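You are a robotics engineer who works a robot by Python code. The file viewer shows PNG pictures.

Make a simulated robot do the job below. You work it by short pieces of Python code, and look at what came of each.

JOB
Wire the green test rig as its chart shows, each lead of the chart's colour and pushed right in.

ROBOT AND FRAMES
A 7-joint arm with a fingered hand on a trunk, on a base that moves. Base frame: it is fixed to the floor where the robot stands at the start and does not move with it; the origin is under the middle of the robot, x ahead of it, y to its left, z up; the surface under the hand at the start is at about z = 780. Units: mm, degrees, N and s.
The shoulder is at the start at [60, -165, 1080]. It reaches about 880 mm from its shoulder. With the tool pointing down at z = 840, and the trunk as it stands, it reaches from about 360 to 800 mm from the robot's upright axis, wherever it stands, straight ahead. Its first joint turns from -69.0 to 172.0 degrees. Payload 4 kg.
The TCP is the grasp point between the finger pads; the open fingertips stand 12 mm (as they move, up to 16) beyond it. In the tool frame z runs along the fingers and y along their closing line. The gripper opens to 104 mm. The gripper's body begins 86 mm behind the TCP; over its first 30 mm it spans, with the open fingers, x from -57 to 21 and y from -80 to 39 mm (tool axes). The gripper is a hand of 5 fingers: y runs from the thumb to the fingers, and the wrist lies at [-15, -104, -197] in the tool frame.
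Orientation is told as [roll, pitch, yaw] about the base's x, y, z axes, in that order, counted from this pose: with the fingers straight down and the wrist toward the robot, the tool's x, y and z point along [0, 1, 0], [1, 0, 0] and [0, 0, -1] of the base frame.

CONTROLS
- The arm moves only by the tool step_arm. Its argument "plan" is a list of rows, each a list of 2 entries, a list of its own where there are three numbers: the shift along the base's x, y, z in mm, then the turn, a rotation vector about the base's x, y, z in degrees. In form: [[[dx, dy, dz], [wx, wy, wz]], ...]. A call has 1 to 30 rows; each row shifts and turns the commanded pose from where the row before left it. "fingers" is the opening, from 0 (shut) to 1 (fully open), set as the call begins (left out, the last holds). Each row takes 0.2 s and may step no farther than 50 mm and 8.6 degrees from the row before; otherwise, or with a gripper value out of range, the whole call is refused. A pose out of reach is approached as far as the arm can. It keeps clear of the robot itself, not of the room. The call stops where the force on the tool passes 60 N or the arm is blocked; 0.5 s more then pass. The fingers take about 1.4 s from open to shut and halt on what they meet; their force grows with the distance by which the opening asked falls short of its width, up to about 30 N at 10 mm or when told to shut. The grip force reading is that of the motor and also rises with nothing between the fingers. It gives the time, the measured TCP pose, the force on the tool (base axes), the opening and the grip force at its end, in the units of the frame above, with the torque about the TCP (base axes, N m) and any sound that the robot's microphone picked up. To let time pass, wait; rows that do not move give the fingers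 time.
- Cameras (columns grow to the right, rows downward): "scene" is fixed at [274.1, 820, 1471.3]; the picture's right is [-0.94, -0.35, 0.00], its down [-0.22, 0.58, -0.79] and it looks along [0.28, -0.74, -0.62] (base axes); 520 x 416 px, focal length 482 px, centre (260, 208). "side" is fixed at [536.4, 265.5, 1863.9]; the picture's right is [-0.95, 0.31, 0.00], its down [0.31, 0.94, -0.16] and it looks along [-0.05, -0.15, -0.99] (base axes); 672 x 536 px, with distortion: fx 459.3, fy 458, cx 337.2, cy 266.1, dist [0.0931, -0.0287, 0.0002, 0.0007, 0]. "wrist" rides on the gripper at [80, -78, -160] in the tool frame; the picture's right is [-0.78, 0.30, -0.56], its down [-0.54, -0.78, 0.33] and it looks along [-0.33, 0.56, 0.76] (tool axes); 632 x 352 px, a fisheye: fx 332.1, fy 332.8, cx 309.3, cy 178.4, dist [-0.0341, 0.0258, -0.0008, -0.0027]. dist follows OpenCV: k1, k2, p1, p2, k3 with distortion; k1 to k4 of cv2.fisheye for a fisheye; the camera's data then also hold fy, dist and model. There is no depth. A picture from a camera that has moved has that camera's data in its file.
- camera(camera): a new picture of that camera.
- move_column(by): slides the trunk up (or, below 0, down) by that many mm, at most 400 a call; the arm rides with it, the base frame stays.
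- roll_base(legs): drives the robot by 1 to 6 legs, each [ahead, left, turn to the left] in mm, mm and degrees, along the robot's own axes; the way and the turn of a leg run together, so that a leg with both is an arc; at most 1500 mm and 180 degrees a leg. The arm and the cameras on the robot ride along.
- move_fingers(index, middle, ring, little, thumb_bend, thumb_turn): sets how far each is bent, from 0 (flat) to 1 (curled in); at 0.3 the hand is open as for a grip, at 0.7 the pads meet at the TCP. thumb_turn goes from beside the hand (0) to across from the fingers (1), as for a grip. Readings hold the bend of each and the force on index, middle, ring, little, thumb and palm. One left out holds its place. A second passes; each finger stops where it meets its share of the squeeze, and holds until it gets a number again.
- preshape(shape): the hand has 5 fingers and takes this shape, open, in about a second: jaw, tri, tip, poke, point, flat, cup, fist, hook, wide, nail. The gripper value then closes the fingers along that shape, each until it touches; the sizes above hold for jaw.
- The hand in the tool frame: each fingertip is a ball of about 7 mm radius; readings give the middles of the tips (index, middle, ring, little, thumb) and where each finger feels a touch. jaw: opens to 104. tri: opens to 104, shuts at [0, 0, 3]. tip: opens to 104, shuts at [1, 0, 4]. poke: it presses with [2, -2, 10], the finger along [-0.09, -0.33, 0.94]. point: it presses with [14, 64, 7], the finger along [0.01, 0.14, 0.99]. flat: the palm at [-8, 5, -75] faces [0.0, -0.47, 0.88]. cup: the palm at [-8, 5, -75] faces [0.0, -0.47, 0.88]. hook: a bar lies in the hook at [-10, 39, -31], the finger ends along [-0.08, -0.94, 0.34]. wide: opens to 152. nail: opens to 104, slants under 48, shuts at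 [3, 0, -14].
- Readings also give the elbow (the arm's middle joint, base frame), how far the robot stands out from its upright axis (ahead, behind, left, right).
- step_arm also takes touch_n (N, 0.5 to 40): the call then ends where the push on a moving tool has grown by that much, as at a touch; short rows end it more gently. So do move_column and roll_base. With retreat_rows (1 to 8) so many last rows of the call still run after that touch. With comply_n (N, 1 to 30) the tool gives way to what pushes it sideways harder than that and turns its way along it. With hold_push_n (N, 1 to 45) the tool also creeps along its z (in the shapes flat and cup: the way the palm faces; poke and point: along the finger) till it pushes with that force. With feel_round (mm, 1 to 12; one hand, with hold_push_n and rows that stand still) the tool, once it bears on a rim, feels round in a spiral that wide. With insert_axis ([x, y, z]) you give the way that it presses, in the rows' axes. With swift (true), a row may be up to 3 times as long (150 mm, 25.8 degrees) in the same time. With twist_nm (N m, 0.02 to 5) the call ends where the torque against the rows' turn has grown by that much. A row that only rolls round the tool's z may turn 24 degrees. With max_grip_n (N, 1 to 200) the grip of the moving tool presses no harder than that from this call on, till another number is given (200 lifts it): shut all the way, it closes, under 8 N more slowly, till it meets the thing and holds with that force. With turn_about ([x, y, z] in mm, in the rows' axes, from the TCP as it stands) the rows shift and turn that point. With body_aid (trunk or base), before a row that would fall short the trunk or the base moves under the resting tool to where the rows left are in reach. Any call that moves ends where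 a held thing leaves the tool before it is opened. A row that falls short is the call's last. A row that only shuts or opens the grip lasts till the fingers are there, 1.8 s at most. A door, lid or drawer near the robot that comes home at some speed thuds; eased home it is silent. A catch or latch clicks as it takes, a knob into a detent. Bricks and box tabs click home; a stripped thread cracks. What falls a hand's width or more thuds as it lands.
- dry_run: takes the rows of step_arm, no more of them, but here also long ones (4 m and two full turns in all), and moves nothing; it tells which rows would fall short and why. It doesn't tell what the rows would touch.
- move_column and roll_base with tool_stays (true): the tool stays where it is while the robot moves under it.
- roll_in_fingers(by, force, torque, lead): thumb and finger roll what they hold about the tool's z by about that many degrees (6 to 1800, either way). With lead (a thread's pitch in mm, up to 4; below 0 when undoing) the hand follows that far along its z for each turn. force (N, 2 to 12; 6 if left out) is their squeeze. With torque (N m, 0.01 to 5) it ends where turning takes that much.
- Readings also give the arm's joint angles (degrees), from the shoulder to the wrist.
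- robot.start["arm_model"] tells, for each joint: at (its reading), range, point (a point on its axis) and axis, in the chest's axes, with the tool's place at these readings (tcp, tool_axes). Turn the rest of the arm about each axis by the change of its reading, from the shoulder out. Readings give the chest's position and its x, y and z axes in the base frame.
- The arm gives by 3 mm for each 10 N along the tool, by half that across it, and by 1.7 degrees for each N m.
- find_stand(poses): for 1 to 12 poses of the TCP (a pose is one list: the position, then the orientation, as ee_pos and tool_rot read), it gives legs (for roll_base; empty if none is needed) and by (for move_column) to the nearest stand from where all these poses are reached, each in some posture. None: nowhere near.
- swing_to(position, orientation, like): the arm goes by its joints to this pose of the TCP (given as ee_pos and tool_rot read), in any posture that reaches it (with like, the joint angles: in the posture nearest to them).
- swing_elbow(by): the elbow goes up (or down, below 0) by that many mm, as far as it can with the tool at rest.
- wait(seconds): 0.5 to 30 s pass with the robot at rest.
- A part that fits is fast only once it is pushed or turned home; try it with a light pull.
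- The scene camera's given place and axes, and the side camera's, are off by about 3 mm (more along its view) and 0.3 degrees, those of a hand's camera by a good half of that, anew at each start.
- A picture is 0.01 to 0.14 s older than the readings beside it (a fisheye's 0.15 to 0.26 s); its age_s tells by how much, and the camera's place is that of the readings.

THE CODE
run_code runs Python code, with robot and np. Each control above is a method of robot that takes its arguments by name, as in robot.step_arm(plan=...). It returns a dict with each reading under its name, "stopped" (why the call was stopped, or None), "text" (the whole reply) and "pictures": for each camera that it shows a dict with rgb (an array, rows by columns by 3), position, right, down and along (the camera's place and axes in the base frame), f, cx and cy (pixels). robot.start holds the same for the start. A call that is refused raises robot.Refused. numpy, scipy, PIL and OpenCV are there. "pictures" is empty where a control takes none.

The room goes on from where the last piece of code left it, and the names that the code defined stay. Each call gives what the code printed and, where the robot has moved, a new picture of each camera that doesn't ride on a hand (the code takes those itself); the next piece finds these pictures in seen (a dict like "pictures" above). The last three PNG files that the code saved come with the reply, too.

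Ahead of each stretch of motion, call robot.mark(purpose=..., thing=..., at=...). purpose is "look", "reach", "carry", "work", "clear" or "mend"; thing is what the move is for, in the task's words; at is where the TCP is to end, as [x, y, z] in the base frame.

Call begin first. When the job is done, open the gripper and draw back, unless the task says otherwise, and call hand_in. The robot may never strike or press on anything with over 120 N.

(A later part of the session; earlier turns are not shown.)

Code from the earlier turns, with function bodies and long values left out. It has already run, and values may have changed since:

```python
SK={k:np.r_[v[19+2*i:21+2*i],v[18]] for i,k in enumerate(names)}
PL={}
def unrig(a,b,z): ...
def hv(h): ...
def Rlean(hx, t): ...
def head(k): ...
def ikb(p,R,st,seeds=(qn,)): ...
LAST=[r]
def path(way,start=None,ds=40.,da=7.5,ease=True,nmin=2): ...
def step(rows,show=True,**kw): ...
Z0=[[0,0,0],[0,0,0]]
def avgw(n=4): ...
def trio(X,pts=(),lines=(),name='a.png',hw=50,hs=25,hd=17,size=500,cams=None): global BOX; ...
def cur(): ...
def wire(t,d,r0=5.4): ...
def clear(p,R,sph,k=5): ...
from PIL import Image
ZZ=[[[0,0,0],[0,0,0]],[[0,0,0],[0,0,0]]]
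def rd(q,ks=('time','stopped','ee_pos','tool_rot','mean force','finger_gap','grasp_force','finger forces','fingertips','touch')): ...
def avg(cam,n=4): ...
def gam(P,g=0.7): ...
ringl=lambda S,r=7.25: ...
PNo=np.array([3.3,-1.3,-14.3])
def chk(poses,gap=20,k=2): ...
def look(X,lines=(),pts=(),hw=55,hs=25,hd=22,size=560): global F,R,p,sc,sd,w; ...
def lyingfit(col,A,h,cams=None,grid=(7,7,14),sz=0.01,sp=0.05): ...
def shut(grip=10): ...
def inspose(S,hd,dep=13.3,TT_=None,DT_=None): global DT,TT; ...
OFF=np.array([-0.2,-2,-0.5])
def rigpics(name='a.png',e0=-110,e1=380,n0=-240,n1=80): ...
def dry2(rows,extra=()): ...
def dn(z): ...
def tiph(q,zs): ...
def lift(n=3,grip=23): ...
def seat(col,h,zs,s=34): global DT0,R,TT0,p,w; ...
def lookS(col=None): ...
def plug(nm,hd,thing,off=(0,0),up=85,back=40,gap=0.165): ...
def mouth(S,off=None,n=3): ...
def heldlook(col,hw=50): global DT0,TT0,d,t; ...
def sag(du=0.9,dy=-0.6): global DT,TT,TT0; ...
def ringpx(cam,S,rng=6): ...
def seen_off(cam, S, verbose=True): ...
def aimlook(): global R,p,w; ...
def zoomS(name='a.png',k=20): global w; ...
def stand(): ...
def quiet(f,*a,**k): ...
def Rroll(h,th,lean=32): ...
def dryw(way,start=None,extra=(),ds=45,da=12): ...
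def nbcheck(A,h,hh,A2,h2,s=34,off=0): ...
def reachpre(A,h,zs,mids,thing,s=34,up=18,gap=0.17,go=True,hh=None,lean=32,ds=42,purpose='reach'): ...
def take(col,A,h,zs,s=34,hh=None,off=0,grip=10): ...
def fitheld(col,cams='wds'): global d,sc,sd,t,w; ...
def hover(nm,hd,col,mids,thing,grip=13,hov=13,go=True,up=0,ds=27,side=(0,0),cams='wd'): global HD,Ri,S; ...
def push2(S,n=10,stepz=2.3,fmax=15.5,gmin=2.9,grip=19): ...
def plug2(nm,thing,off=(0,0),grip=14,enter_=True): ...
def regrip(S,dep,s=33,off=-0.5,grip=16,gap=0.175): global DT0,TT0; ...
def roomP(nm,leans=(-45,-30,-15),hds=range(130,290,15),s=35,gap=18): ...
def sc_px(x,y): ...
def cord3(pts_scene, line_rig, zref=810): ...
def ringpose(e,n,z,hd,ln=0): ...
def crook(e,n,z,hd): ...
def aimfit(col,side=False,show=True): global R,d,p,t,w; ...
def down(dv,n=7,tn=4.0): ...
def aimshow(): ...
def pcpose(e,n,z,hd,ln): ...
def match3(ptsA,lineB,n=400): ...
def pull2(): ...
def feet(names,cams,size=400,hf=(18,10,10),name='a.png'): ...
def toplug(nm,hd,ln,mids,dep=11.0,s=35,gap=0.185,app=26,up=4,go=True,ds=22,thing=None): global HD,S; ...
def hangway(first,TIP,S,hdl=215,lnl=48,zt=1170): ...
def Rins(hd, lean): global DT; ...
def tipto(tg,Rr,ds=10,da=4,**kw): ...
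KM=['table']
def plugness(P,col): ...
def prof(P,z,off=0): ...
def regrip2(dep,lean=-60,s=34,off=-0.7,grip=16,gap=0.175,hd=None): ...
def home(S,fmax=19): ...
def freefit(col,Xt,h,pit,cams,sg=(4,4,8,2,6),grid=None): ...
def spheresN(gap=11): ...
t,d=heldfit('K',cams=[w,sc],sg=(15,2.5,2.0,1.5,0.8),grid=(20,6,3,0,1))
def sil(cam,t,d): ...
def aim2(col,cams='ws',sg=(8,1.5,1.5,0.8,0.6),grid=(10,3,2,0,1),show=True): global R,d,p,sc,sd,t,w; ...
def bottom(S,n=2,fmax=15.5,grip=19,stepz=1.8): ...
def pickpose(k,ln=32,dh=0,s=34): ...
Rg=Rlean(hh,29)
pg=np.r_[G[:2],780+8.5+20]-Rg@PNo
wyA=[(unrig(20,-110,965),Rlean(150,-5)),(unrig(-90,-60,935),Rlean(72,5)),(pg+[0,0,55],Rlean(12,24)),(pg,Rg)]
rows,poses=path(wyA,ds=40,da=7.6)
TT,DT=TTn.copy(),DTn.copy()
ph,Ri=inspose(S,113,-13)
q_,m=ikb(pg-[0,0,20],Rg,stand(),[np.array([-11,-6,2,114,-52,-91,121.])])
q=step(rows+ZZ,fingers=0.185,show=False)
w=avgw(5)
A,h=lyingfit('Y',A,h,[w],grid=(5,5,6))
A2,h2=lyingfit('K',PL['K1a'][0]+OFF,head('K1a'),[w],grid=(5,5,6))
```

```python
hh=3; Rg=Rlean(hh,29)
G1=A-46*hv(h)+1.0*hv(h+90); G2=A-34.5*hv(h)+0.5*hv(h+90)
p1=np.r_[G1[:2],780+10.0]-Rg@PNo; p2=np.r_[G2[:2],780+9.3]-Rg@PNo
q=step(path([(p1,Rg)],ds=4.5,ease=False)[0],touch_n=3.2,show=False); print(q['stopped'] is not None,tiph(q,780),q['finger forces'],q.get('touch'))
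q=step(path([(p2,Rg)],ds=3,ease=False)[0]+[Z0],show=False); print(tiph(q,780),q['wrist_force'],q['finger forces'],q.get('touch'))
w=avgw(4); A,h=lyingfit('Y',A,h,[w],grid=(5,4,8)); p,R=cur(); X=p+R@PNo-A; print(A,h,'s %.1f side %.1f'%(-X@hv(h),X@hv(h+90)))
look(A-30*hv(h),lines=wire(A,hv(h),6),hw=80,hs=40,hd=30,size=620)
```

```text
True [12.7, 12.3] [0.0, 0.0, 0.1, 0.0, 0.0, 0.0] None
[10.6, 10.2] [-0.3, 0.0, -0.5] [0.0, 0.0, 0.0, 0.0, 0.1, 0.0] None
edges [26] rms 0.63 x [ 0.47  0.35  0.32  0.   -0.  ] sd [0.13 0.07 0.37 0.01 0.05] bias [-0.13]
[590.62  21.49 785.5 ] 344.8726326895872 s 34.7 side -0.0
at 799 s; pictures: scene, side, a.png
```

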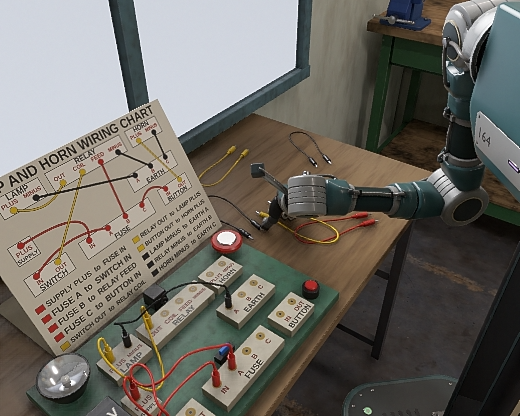

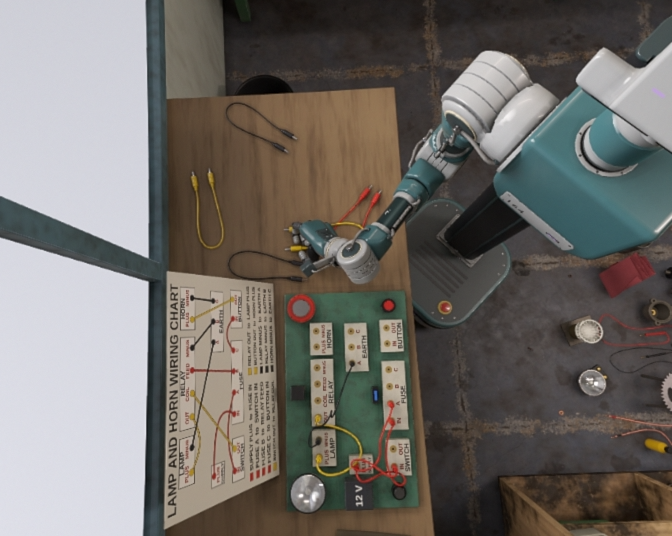

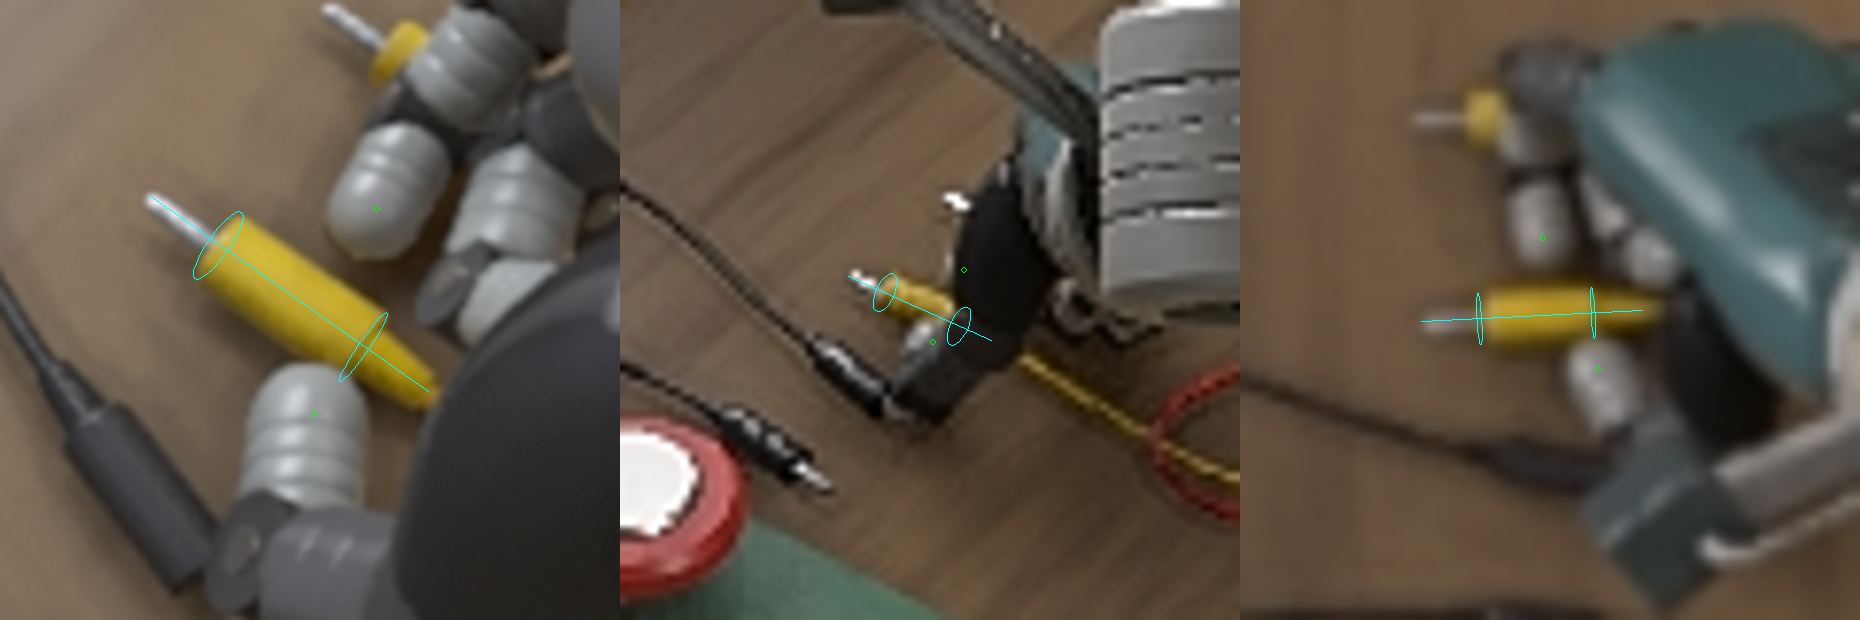

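```python
q=step(dn(1.0)*7,touch_n=3.2,show=False); print(q['stopped'] is not None,tiph(q,780),q['finger forces'],q.get('touch'))
if np.mean(tiph(q,780))<9.6:
    q=shut(10); print('tips',tiph(q,780)); A,h=seat('Y',hh-4,780,35)
```

```text
True [8.7, 9.9] [0.0, 0.0, 0.1, 0.0, 0.5, 0.0] [None, None, None, None, [-2.8, -20.8, -6.7]]
ee_pos [563.4, 31.4, 773.7]; mean force [-1.08, 0.13, 3.06]; finger_gap 7.6; grasp_force 9.9; finger forces [9.4, 0.1, 0.0, 0.0, 8.4, 0.0]; fingertips [[3.4, 9.7, -13.7], [-8.0, -2.1, -57.4], [-25.8, -4.7, -64.8], [-37.2, -6.1, -70.1], [3.3, -11.8, -16.5]]; touch [[3.7, 6.6, -11.4], None, None, None, [1.7, -6.8, -15.0]]
tips [7.4, 9.7]
edges [19] rms 0.53 x [-1.05  1.33  0.15  0.01  0.01] sd [0.14 0.17 0.47 0.3  0.7 ] bias [0.07]
TT [31.7   1.29  4.22] DT [0.87 0.06 0.48] s 33.9
at 803 s; pictures: scene, side, a.png
```

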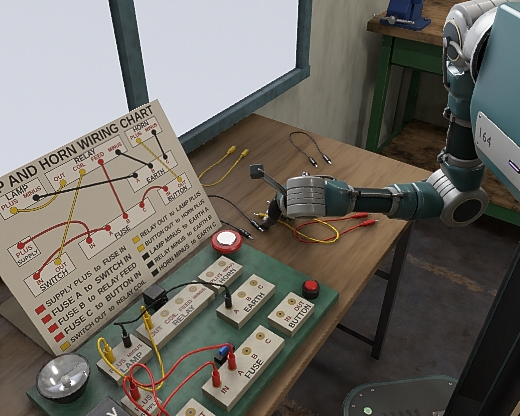

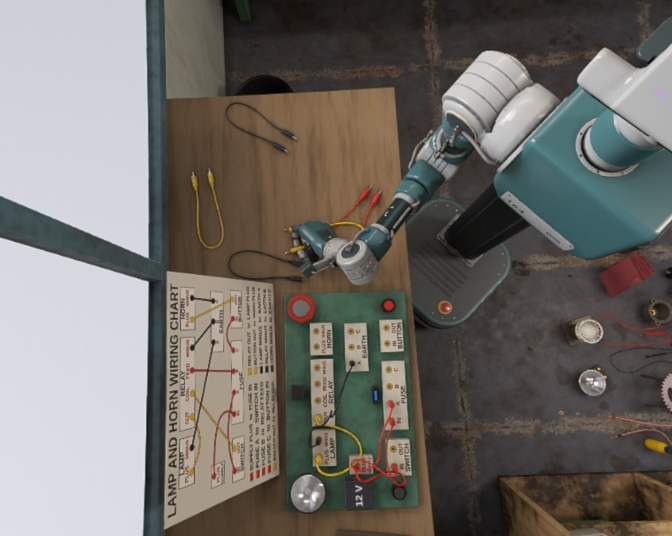

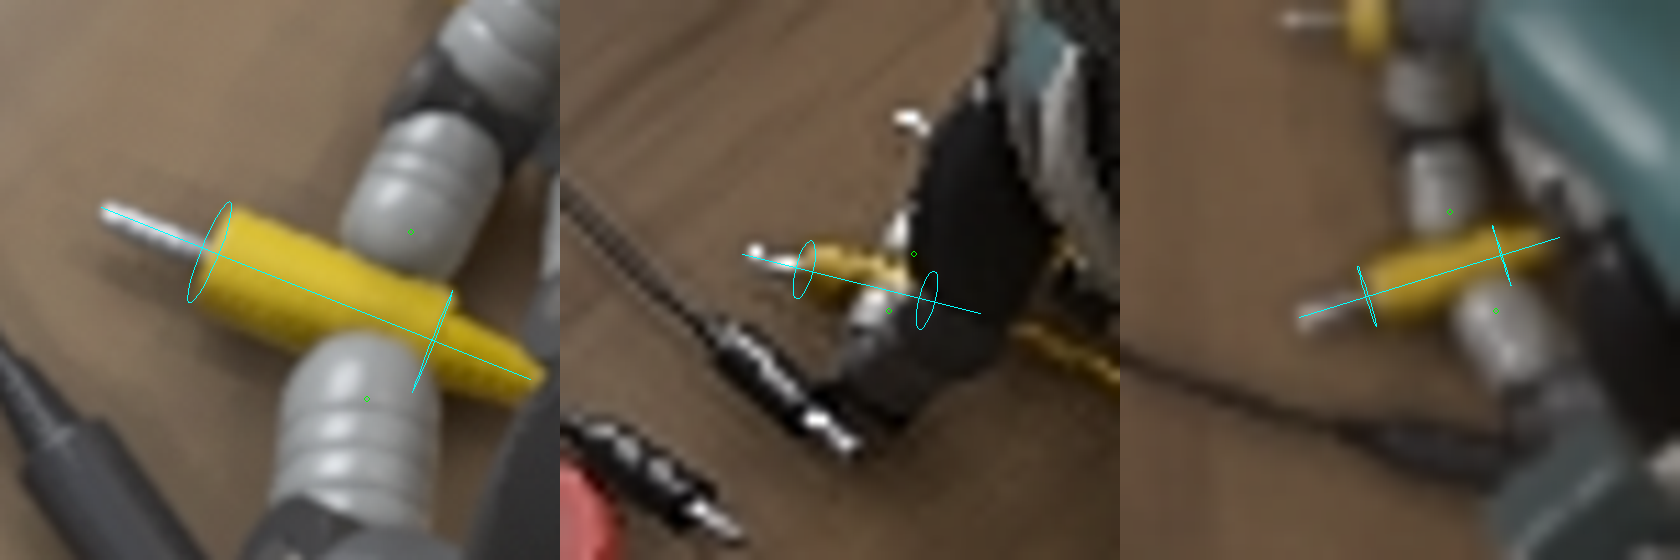

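```python
sag(0.5,-1.5); p,R=cur(); S=SK['RELAY_COIL']; HD=113; ph,Ri=inspose(S,HD,-13)
wyB=[(p+[0,0,45],Rlean(8,24)),(unrig(-175,25,862),Rlean(50,8)),(unrig(-110,-15,885),Rlean(105,5)),(unrig(-30,-120,910),Rlean(128,-2)),(unrig(30,-180,920),Rlean(128,-12))]
rows,poses=path(wyB,ds=28,da=7.4); chk(poses[3:],7); print(len(rows))
if dry2(rows):
    robot.mark(purpose='carry',thing='yellow lead to RELAY COIL',at=inspose(S,HD)[0].tolist())
    q=step(rows+ZZ,max_grip_n=11,show=False); rd(q,('time','stopped','mean force','finger_gap','finger forces','joint angles'))
rigpics('b.png',e0=-280,e1=210); fitheld('Y','wds'); look(t-20*d,lines=wire(t,d,6),hw=60,hs=25,size=560)
```

```text
least clearance [((53.6, 'itip', 'table'), 0), ((63.1, 'itip', 'horn'), 12), ((63.8, 'ttip', 'table'), 1)]
24
time 808.5; stopped None; mean force [0.26, -0.12, -0.46]; finger_gap 5.9; finger forces [4.0, 0.0, 0.1, 0.1, 3.9, 0.1]; joint angles [16.3, 6.7, -51.1, 132.3, -16.9, -114.9, 28.5]
edges [16, 0, 21] rms 0.59 x [-12.33  -1.95   1.61   0.54   0.02] sd [1.71 0.78 0.23 0.41 0.18] bias [0.34 0.   0.09]
held: TT [35.7  -1.33 -1.05] a 16.6 b 1.6
at 808 s; pictures: scene, side, b.png, a.png
```

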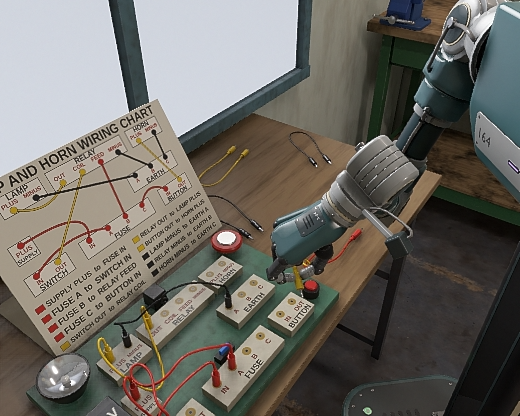

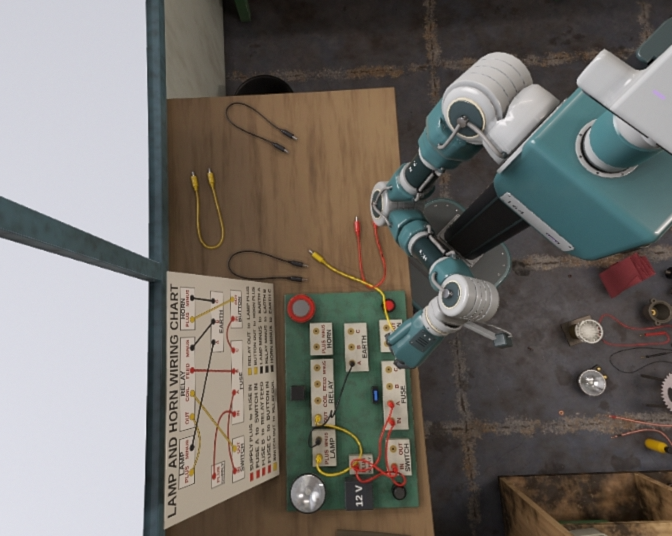

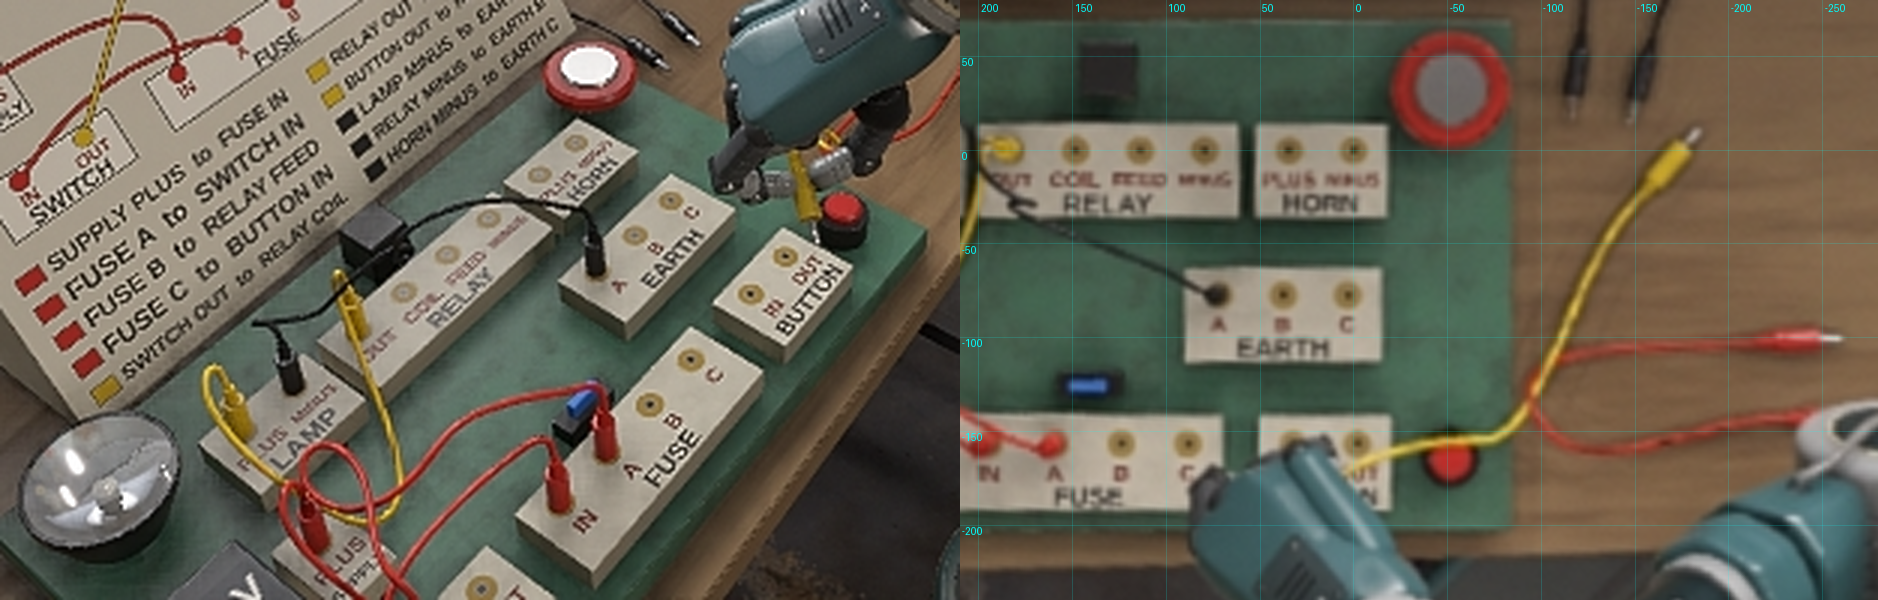

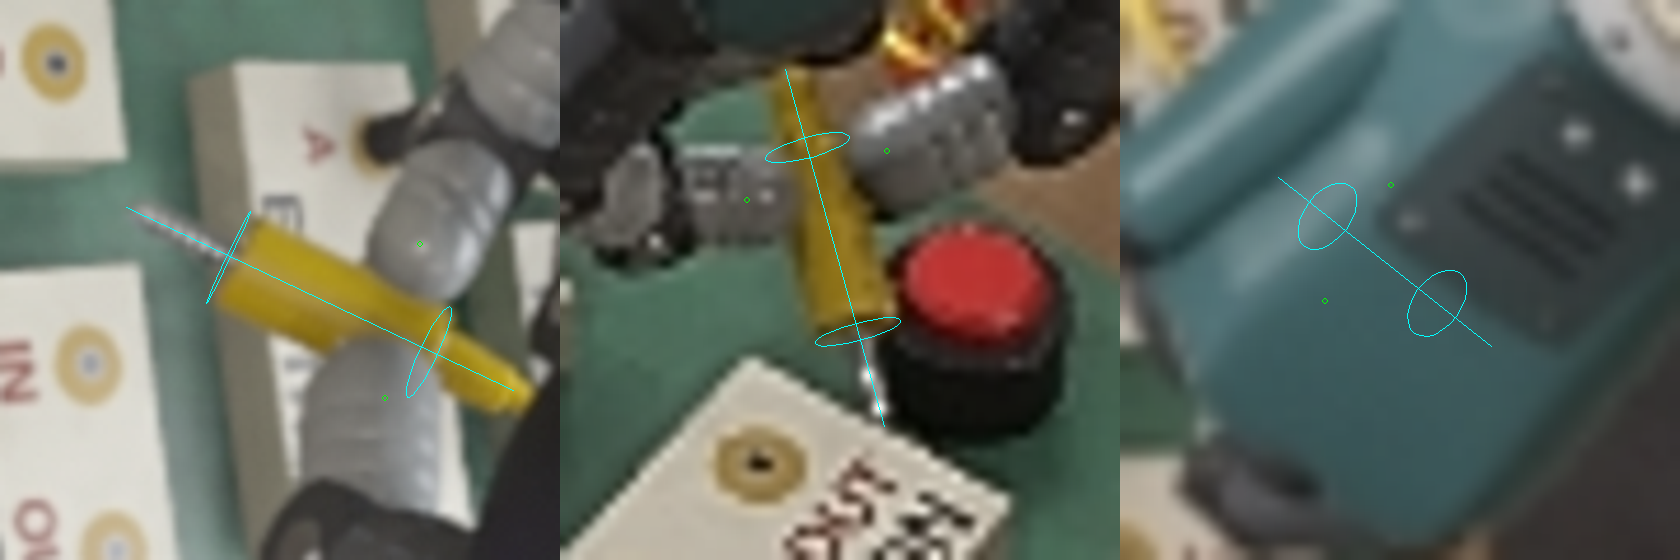

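```python
sd=avg('side',10); sc=avg('scene',8); w=avgw(4)
trio(unrig(-105,-125,795),hw=60,hs=26,hd=26,size=640,cams=(gam(w,0.7),gam(sc,0.8),gam(sd,0.8)))
Image.fromarray(gam(w,0.75)['rgb']).resize((1264,704),Image.LANCZOS).save('b.png')
```

```text
at 808 s; pictures: a.png, b.png
```

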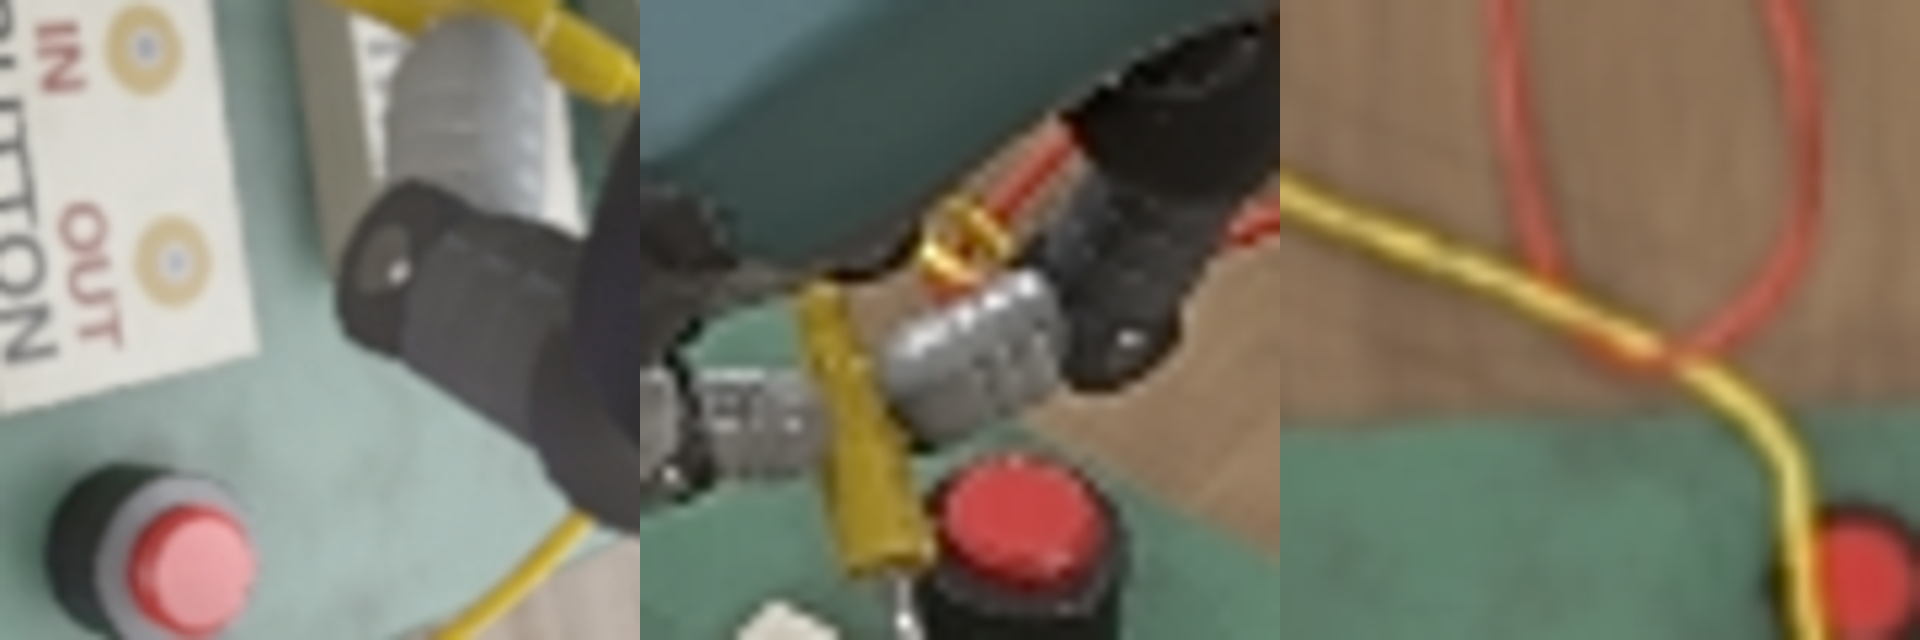

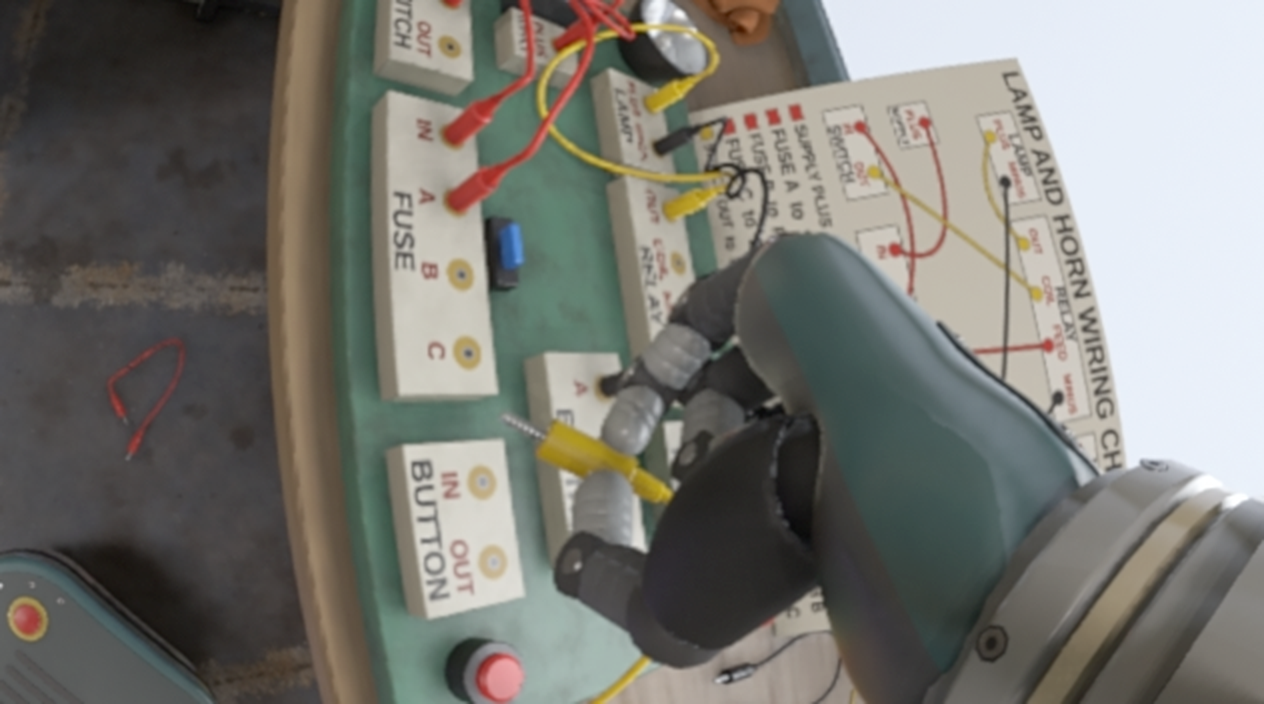

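```python
TT0,DT0=TT.copy(),DT.copy()
wy=[(unrig(85,-165,935),Rlean(127,-20)),(unrig(145,-135,945),Rlean(124,-28))]
rows,poses=path(wy,ds=20,da=6); chk(poses[1:],7)
if dry2(rows):
    q=step(rows+ZZ,fingers=0.0,max_grip_n=10,show=False); rd(q,('time','stopped','mean force','finger_gap','finger forces'))
rigpics('b.png',e0=-280,e1=210)
sd=avg('side',6); sc=avg('scene',6)
trio(unrig(-105,-85,795),hw=36,hs=34,size=800,cams=(gam(sc,0.8),gam(sd,0.8)))
```

```text
least clearance [((87.5, 'itip', 'FUSE_A'), 5), ((88.1, 'itip', 'FUSE_A'), 4), ((88.5, 'ttip', 'FUSE_A'), 6)]
time 810.5; stopped None; mean force [-0.12, 0.1, -0.45]; finger_gap 6.4; finger forces [3.7, 0.1, 0.0, 0.0, 3.6, 0.0]
at 811 s; pictures: scene, side, b.png, a.png
```

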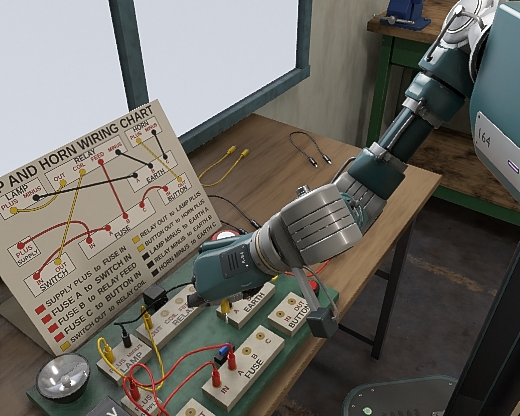

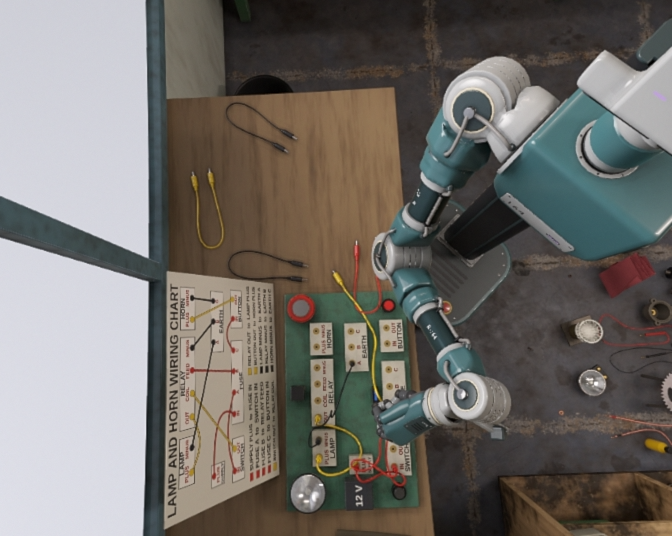

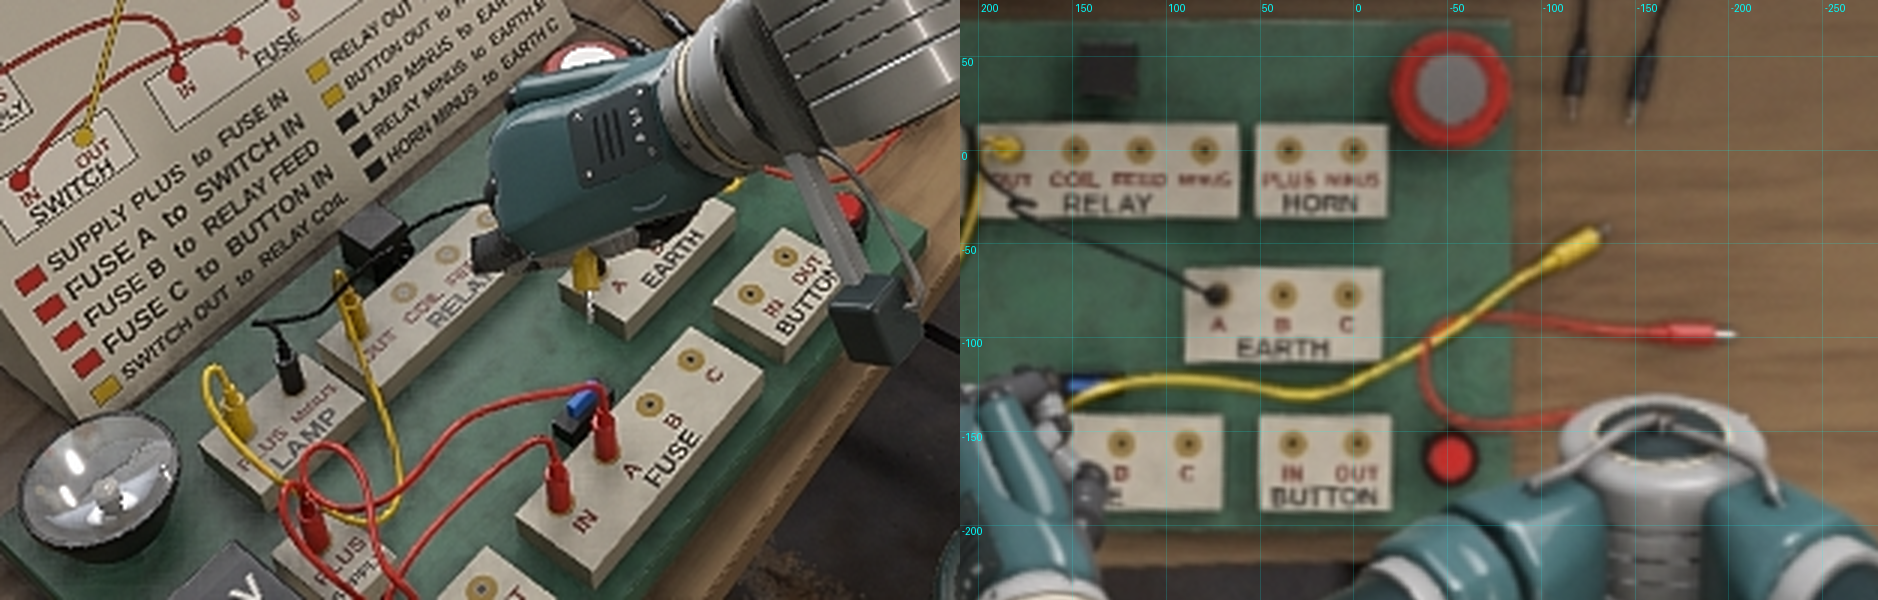

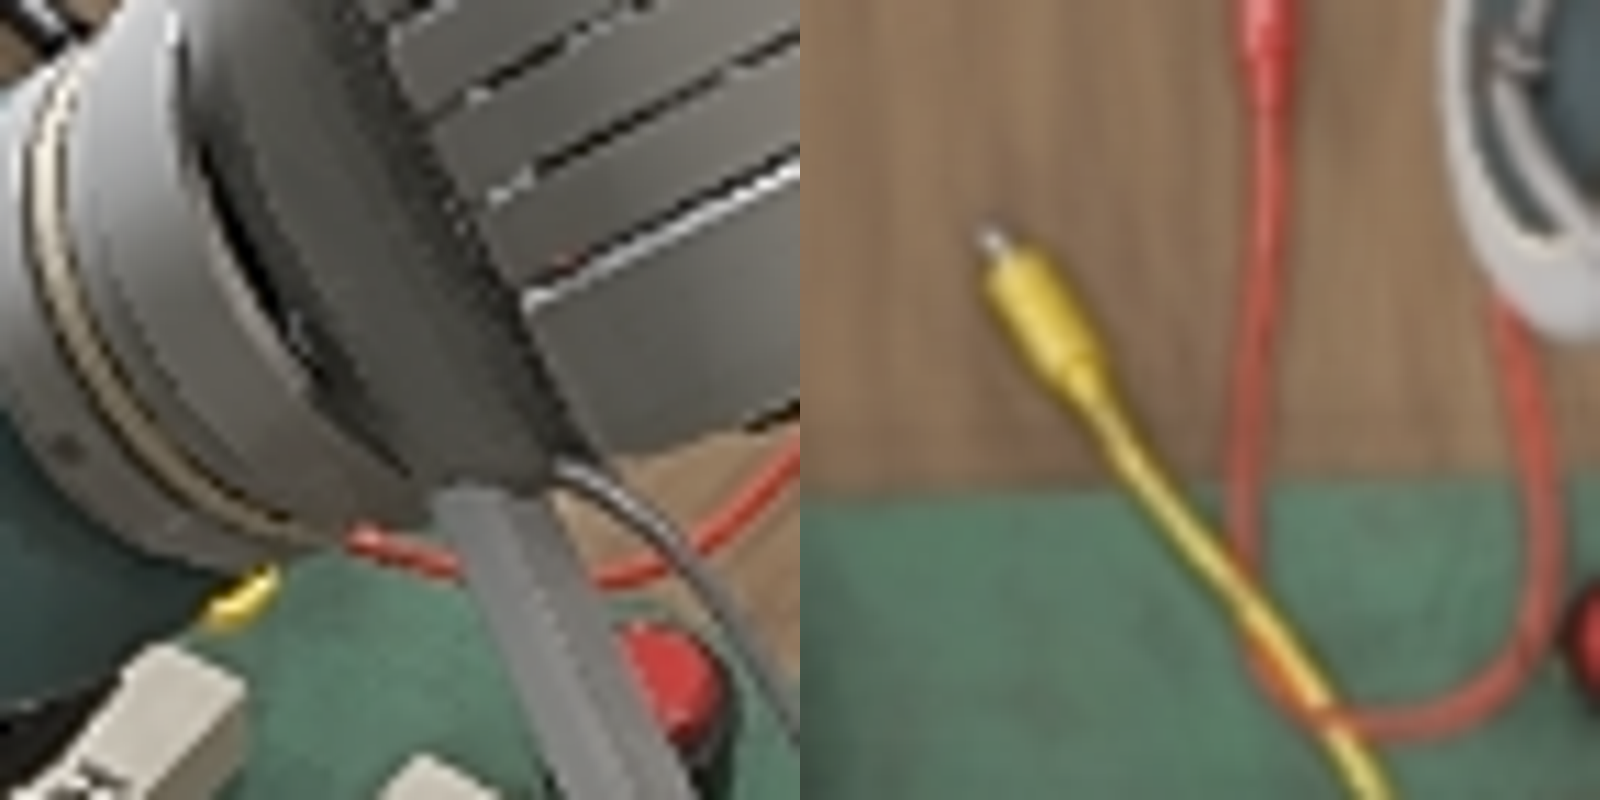

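```python
fitheld('Y','ws'); TT0,DT0=TT.copy(),DT.copy()
Ri=Rins(HD,-54); ph=S+[0,0,42]-Ri@TT; p,R=cur()
wy=[(unrig(128,-95,975),Rlean(122,-33)),(unrig(125,-35,960),Rlean(117,-45)),(ph,Ri)]
rows,poses=path(wy,ds=22,da=6); chk(poses[1:],7)
for ln in (-54,-58,-61):
    Rr=Rins(HD,ln); print(ln,clear(S-[0,0,2]-Rr@TT,Rr,spheresN(7),3))
if dry2(rows,dn(50)):
    q=step(rows+ZZ,show=False); rd(q,('time','stopped','mean force','finger_gap','finger forces'))
rigpics('b.png',e0=-250,e1=240); fitheld('Y','wds'); look(t-10*d,lines=wire(t,d,6)+[ringl(S)],hw=75,hs=30,hd=22,size=620)
```

```text
edges [21, 14] rms 0.57 x [-13.67   1.62  -0.54   0.78  -0.38] sd [2.65 1.38 0.15 0.65 0.32] bias [-0.21 -0.11]
held: TT [36.31 -0.79 -8.49] a 2.9 b 3.2
least clearance [((37.4, 'iDIP', 'RELAY_OUT'), 9), ((43.7, 'iDIP', 'RELAY_OUT'), 8), ((61.0, 'iDIP', 'RELAY_OUT'), 7)]
-54 [(-0.6, 'cam', 'FUSE_IN'), (5.3, 'iP1', 'RELAY_OUT'), (10.0, 'itip', 'relaycube')]
-58 [(-3.7, 'cam', 'FUSE_IN'), (4.1, 'iP1', 'RELAY_OUT'), (11.5, 'itip', 'relaycube')]
-61 [(-3.1, 'cam', 'FUSE_IN'), (3.7, 'iP1', 'RELAY_OUT'), (11.4, 'iMCP', 'LAMP_MINUS')]
time 813.8; stopped None; mean force [0.13, 0.53, -0.74]; finger_gap 5.9; finger forces [3.8, 0.0, 0.1, 0.0, 3.8, 0.0]
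edges [18, 11, 0] rms 0.61 x [ 6.66  0.01  0.21  0.27 -0.04] sd [3.72 1.89 0.27 0.75 0.36] bias [ 0.53 -0.01  0.  ]
held: TT [36.08 -0.82 -4.36] a 9.6 b 3.2
at 815 s; pictures: scene, side, b.png, a.png
```

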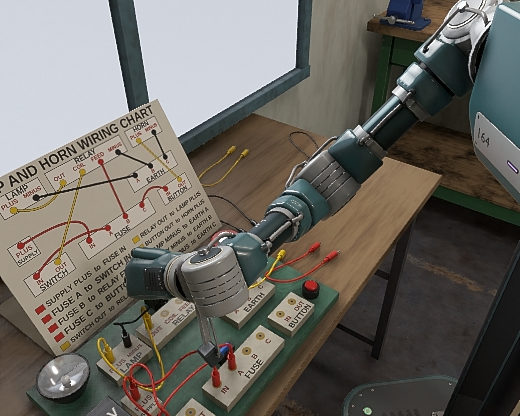

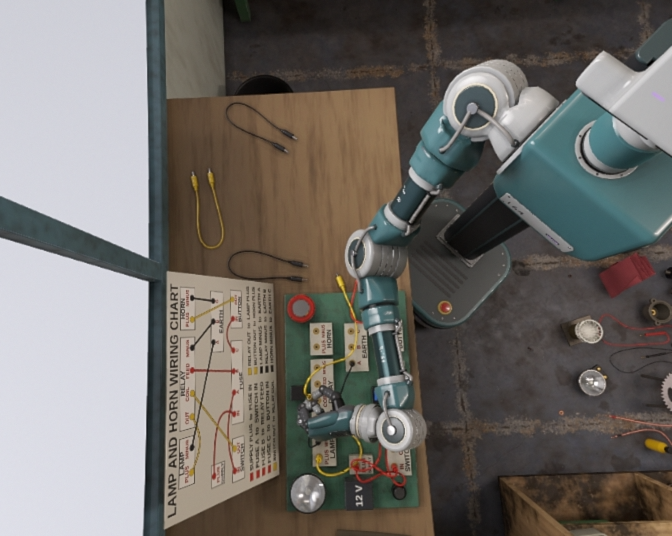

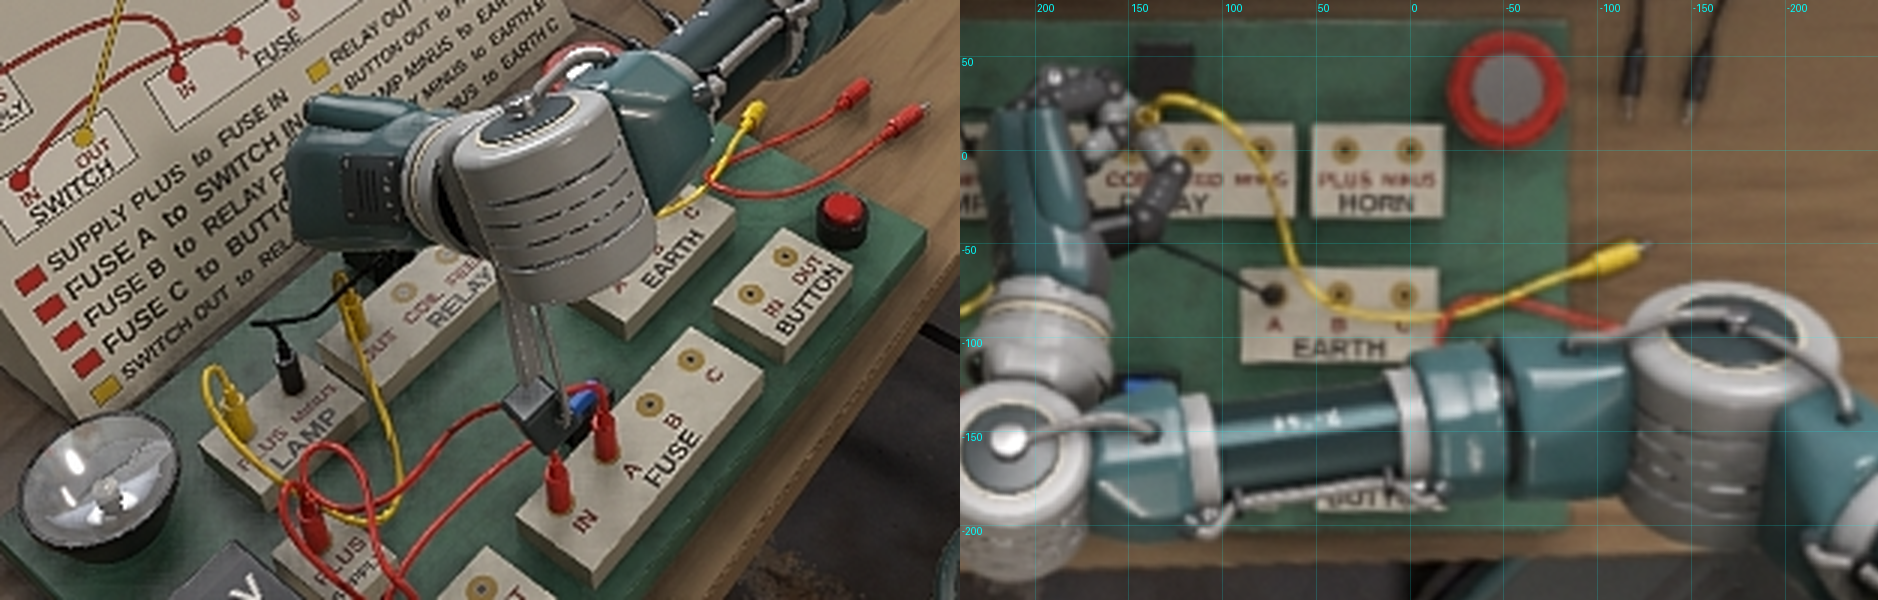

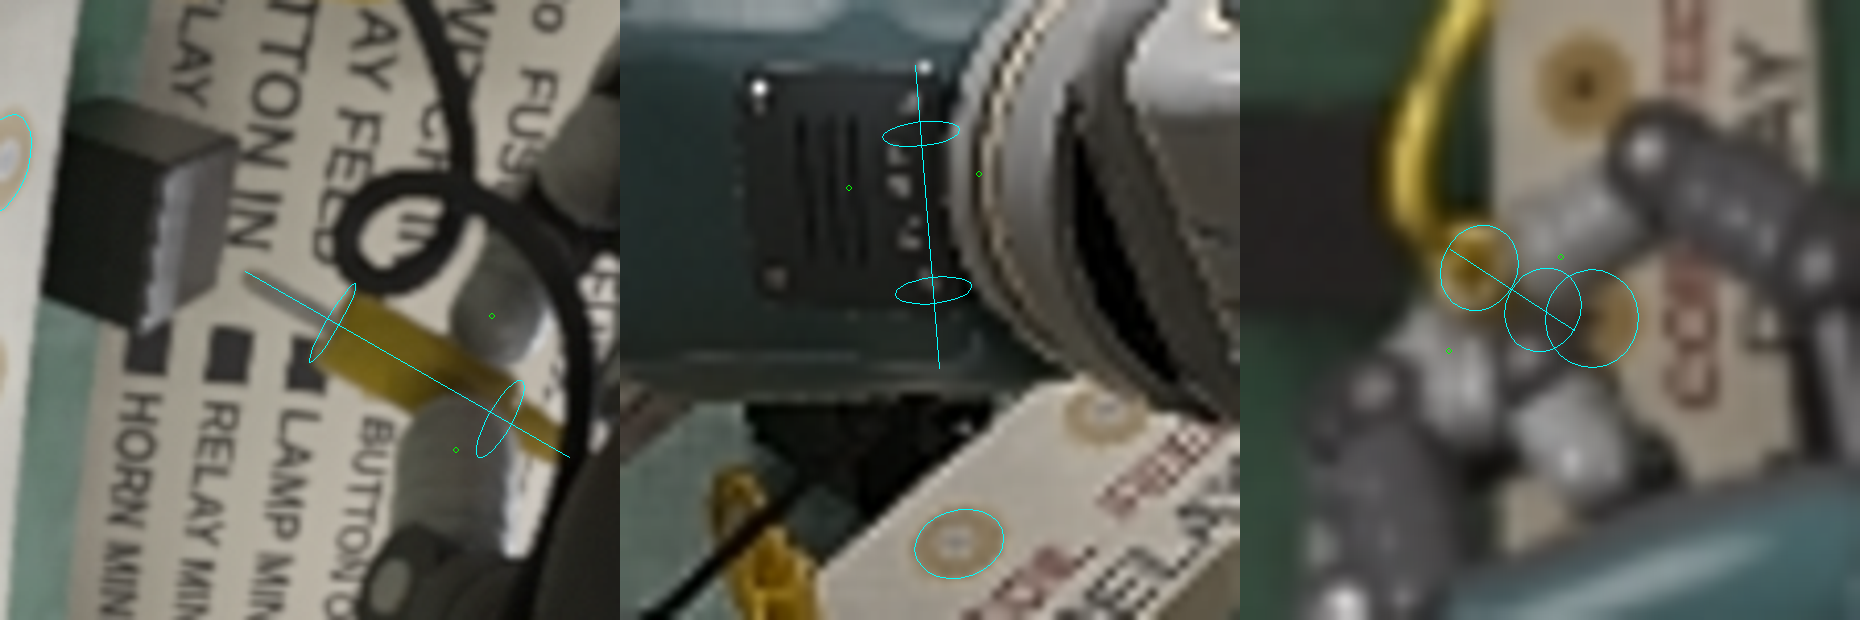

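```python
TT0,DT0=TT.copy(),DT.copy()
HD=109; Ri=Rins(HD,-56); print(clear(S-[0,0,2]-Ri@TT,Ri,spheresN(7),4))
robot.mark(purpose='carry',thing='yellow lead to RELAY COIL',at=(S-Ri@TT).tolist())
q=tipto(S+[0,0,7]-2*hv(HD),Ri,touch_n=5); rd(q,('stopped','mean force','finger_gap','finger forces','touch'))
lat,al,sd_,am_=aim2('Y','wd')
```

```text
[(7.6, 'iP1', 'RELAY_OUT'), (9.2, 'cam', 'FUSE_IN'), (13.8, 'itip', 'relaycube'), (13.9, 'iPIP', 'RELAY_OUT')]
stopped None; mean force [-0.29, 0.21, -0.42]; finger_gap 5.9; finger forces [4.5, 0.1, 0.1, 0.0, 4.5, 0.1]; touch [[0.7, 3.7, -10.5], None, None, None, [0.4, -6.9, -9.7]]
edges [19, 14] rms 0.44 x [2.48 1.04 0.45 0.39 0.06] sd [2.12 1.04 0.21 0.6  0.3 ] bias [ 0.49 -0.17]
held: TT [36.14 -0.12 -2.46] a 12.1 b 4.2
ring seen: side -0.1 along -1.3 score 0.08 | tip-S [ 1.96 -2.47  6.82] | side as seen 0.6, along by model 3.1 | tilt 21
at 817 s; pictures: scene, side, a.png
```

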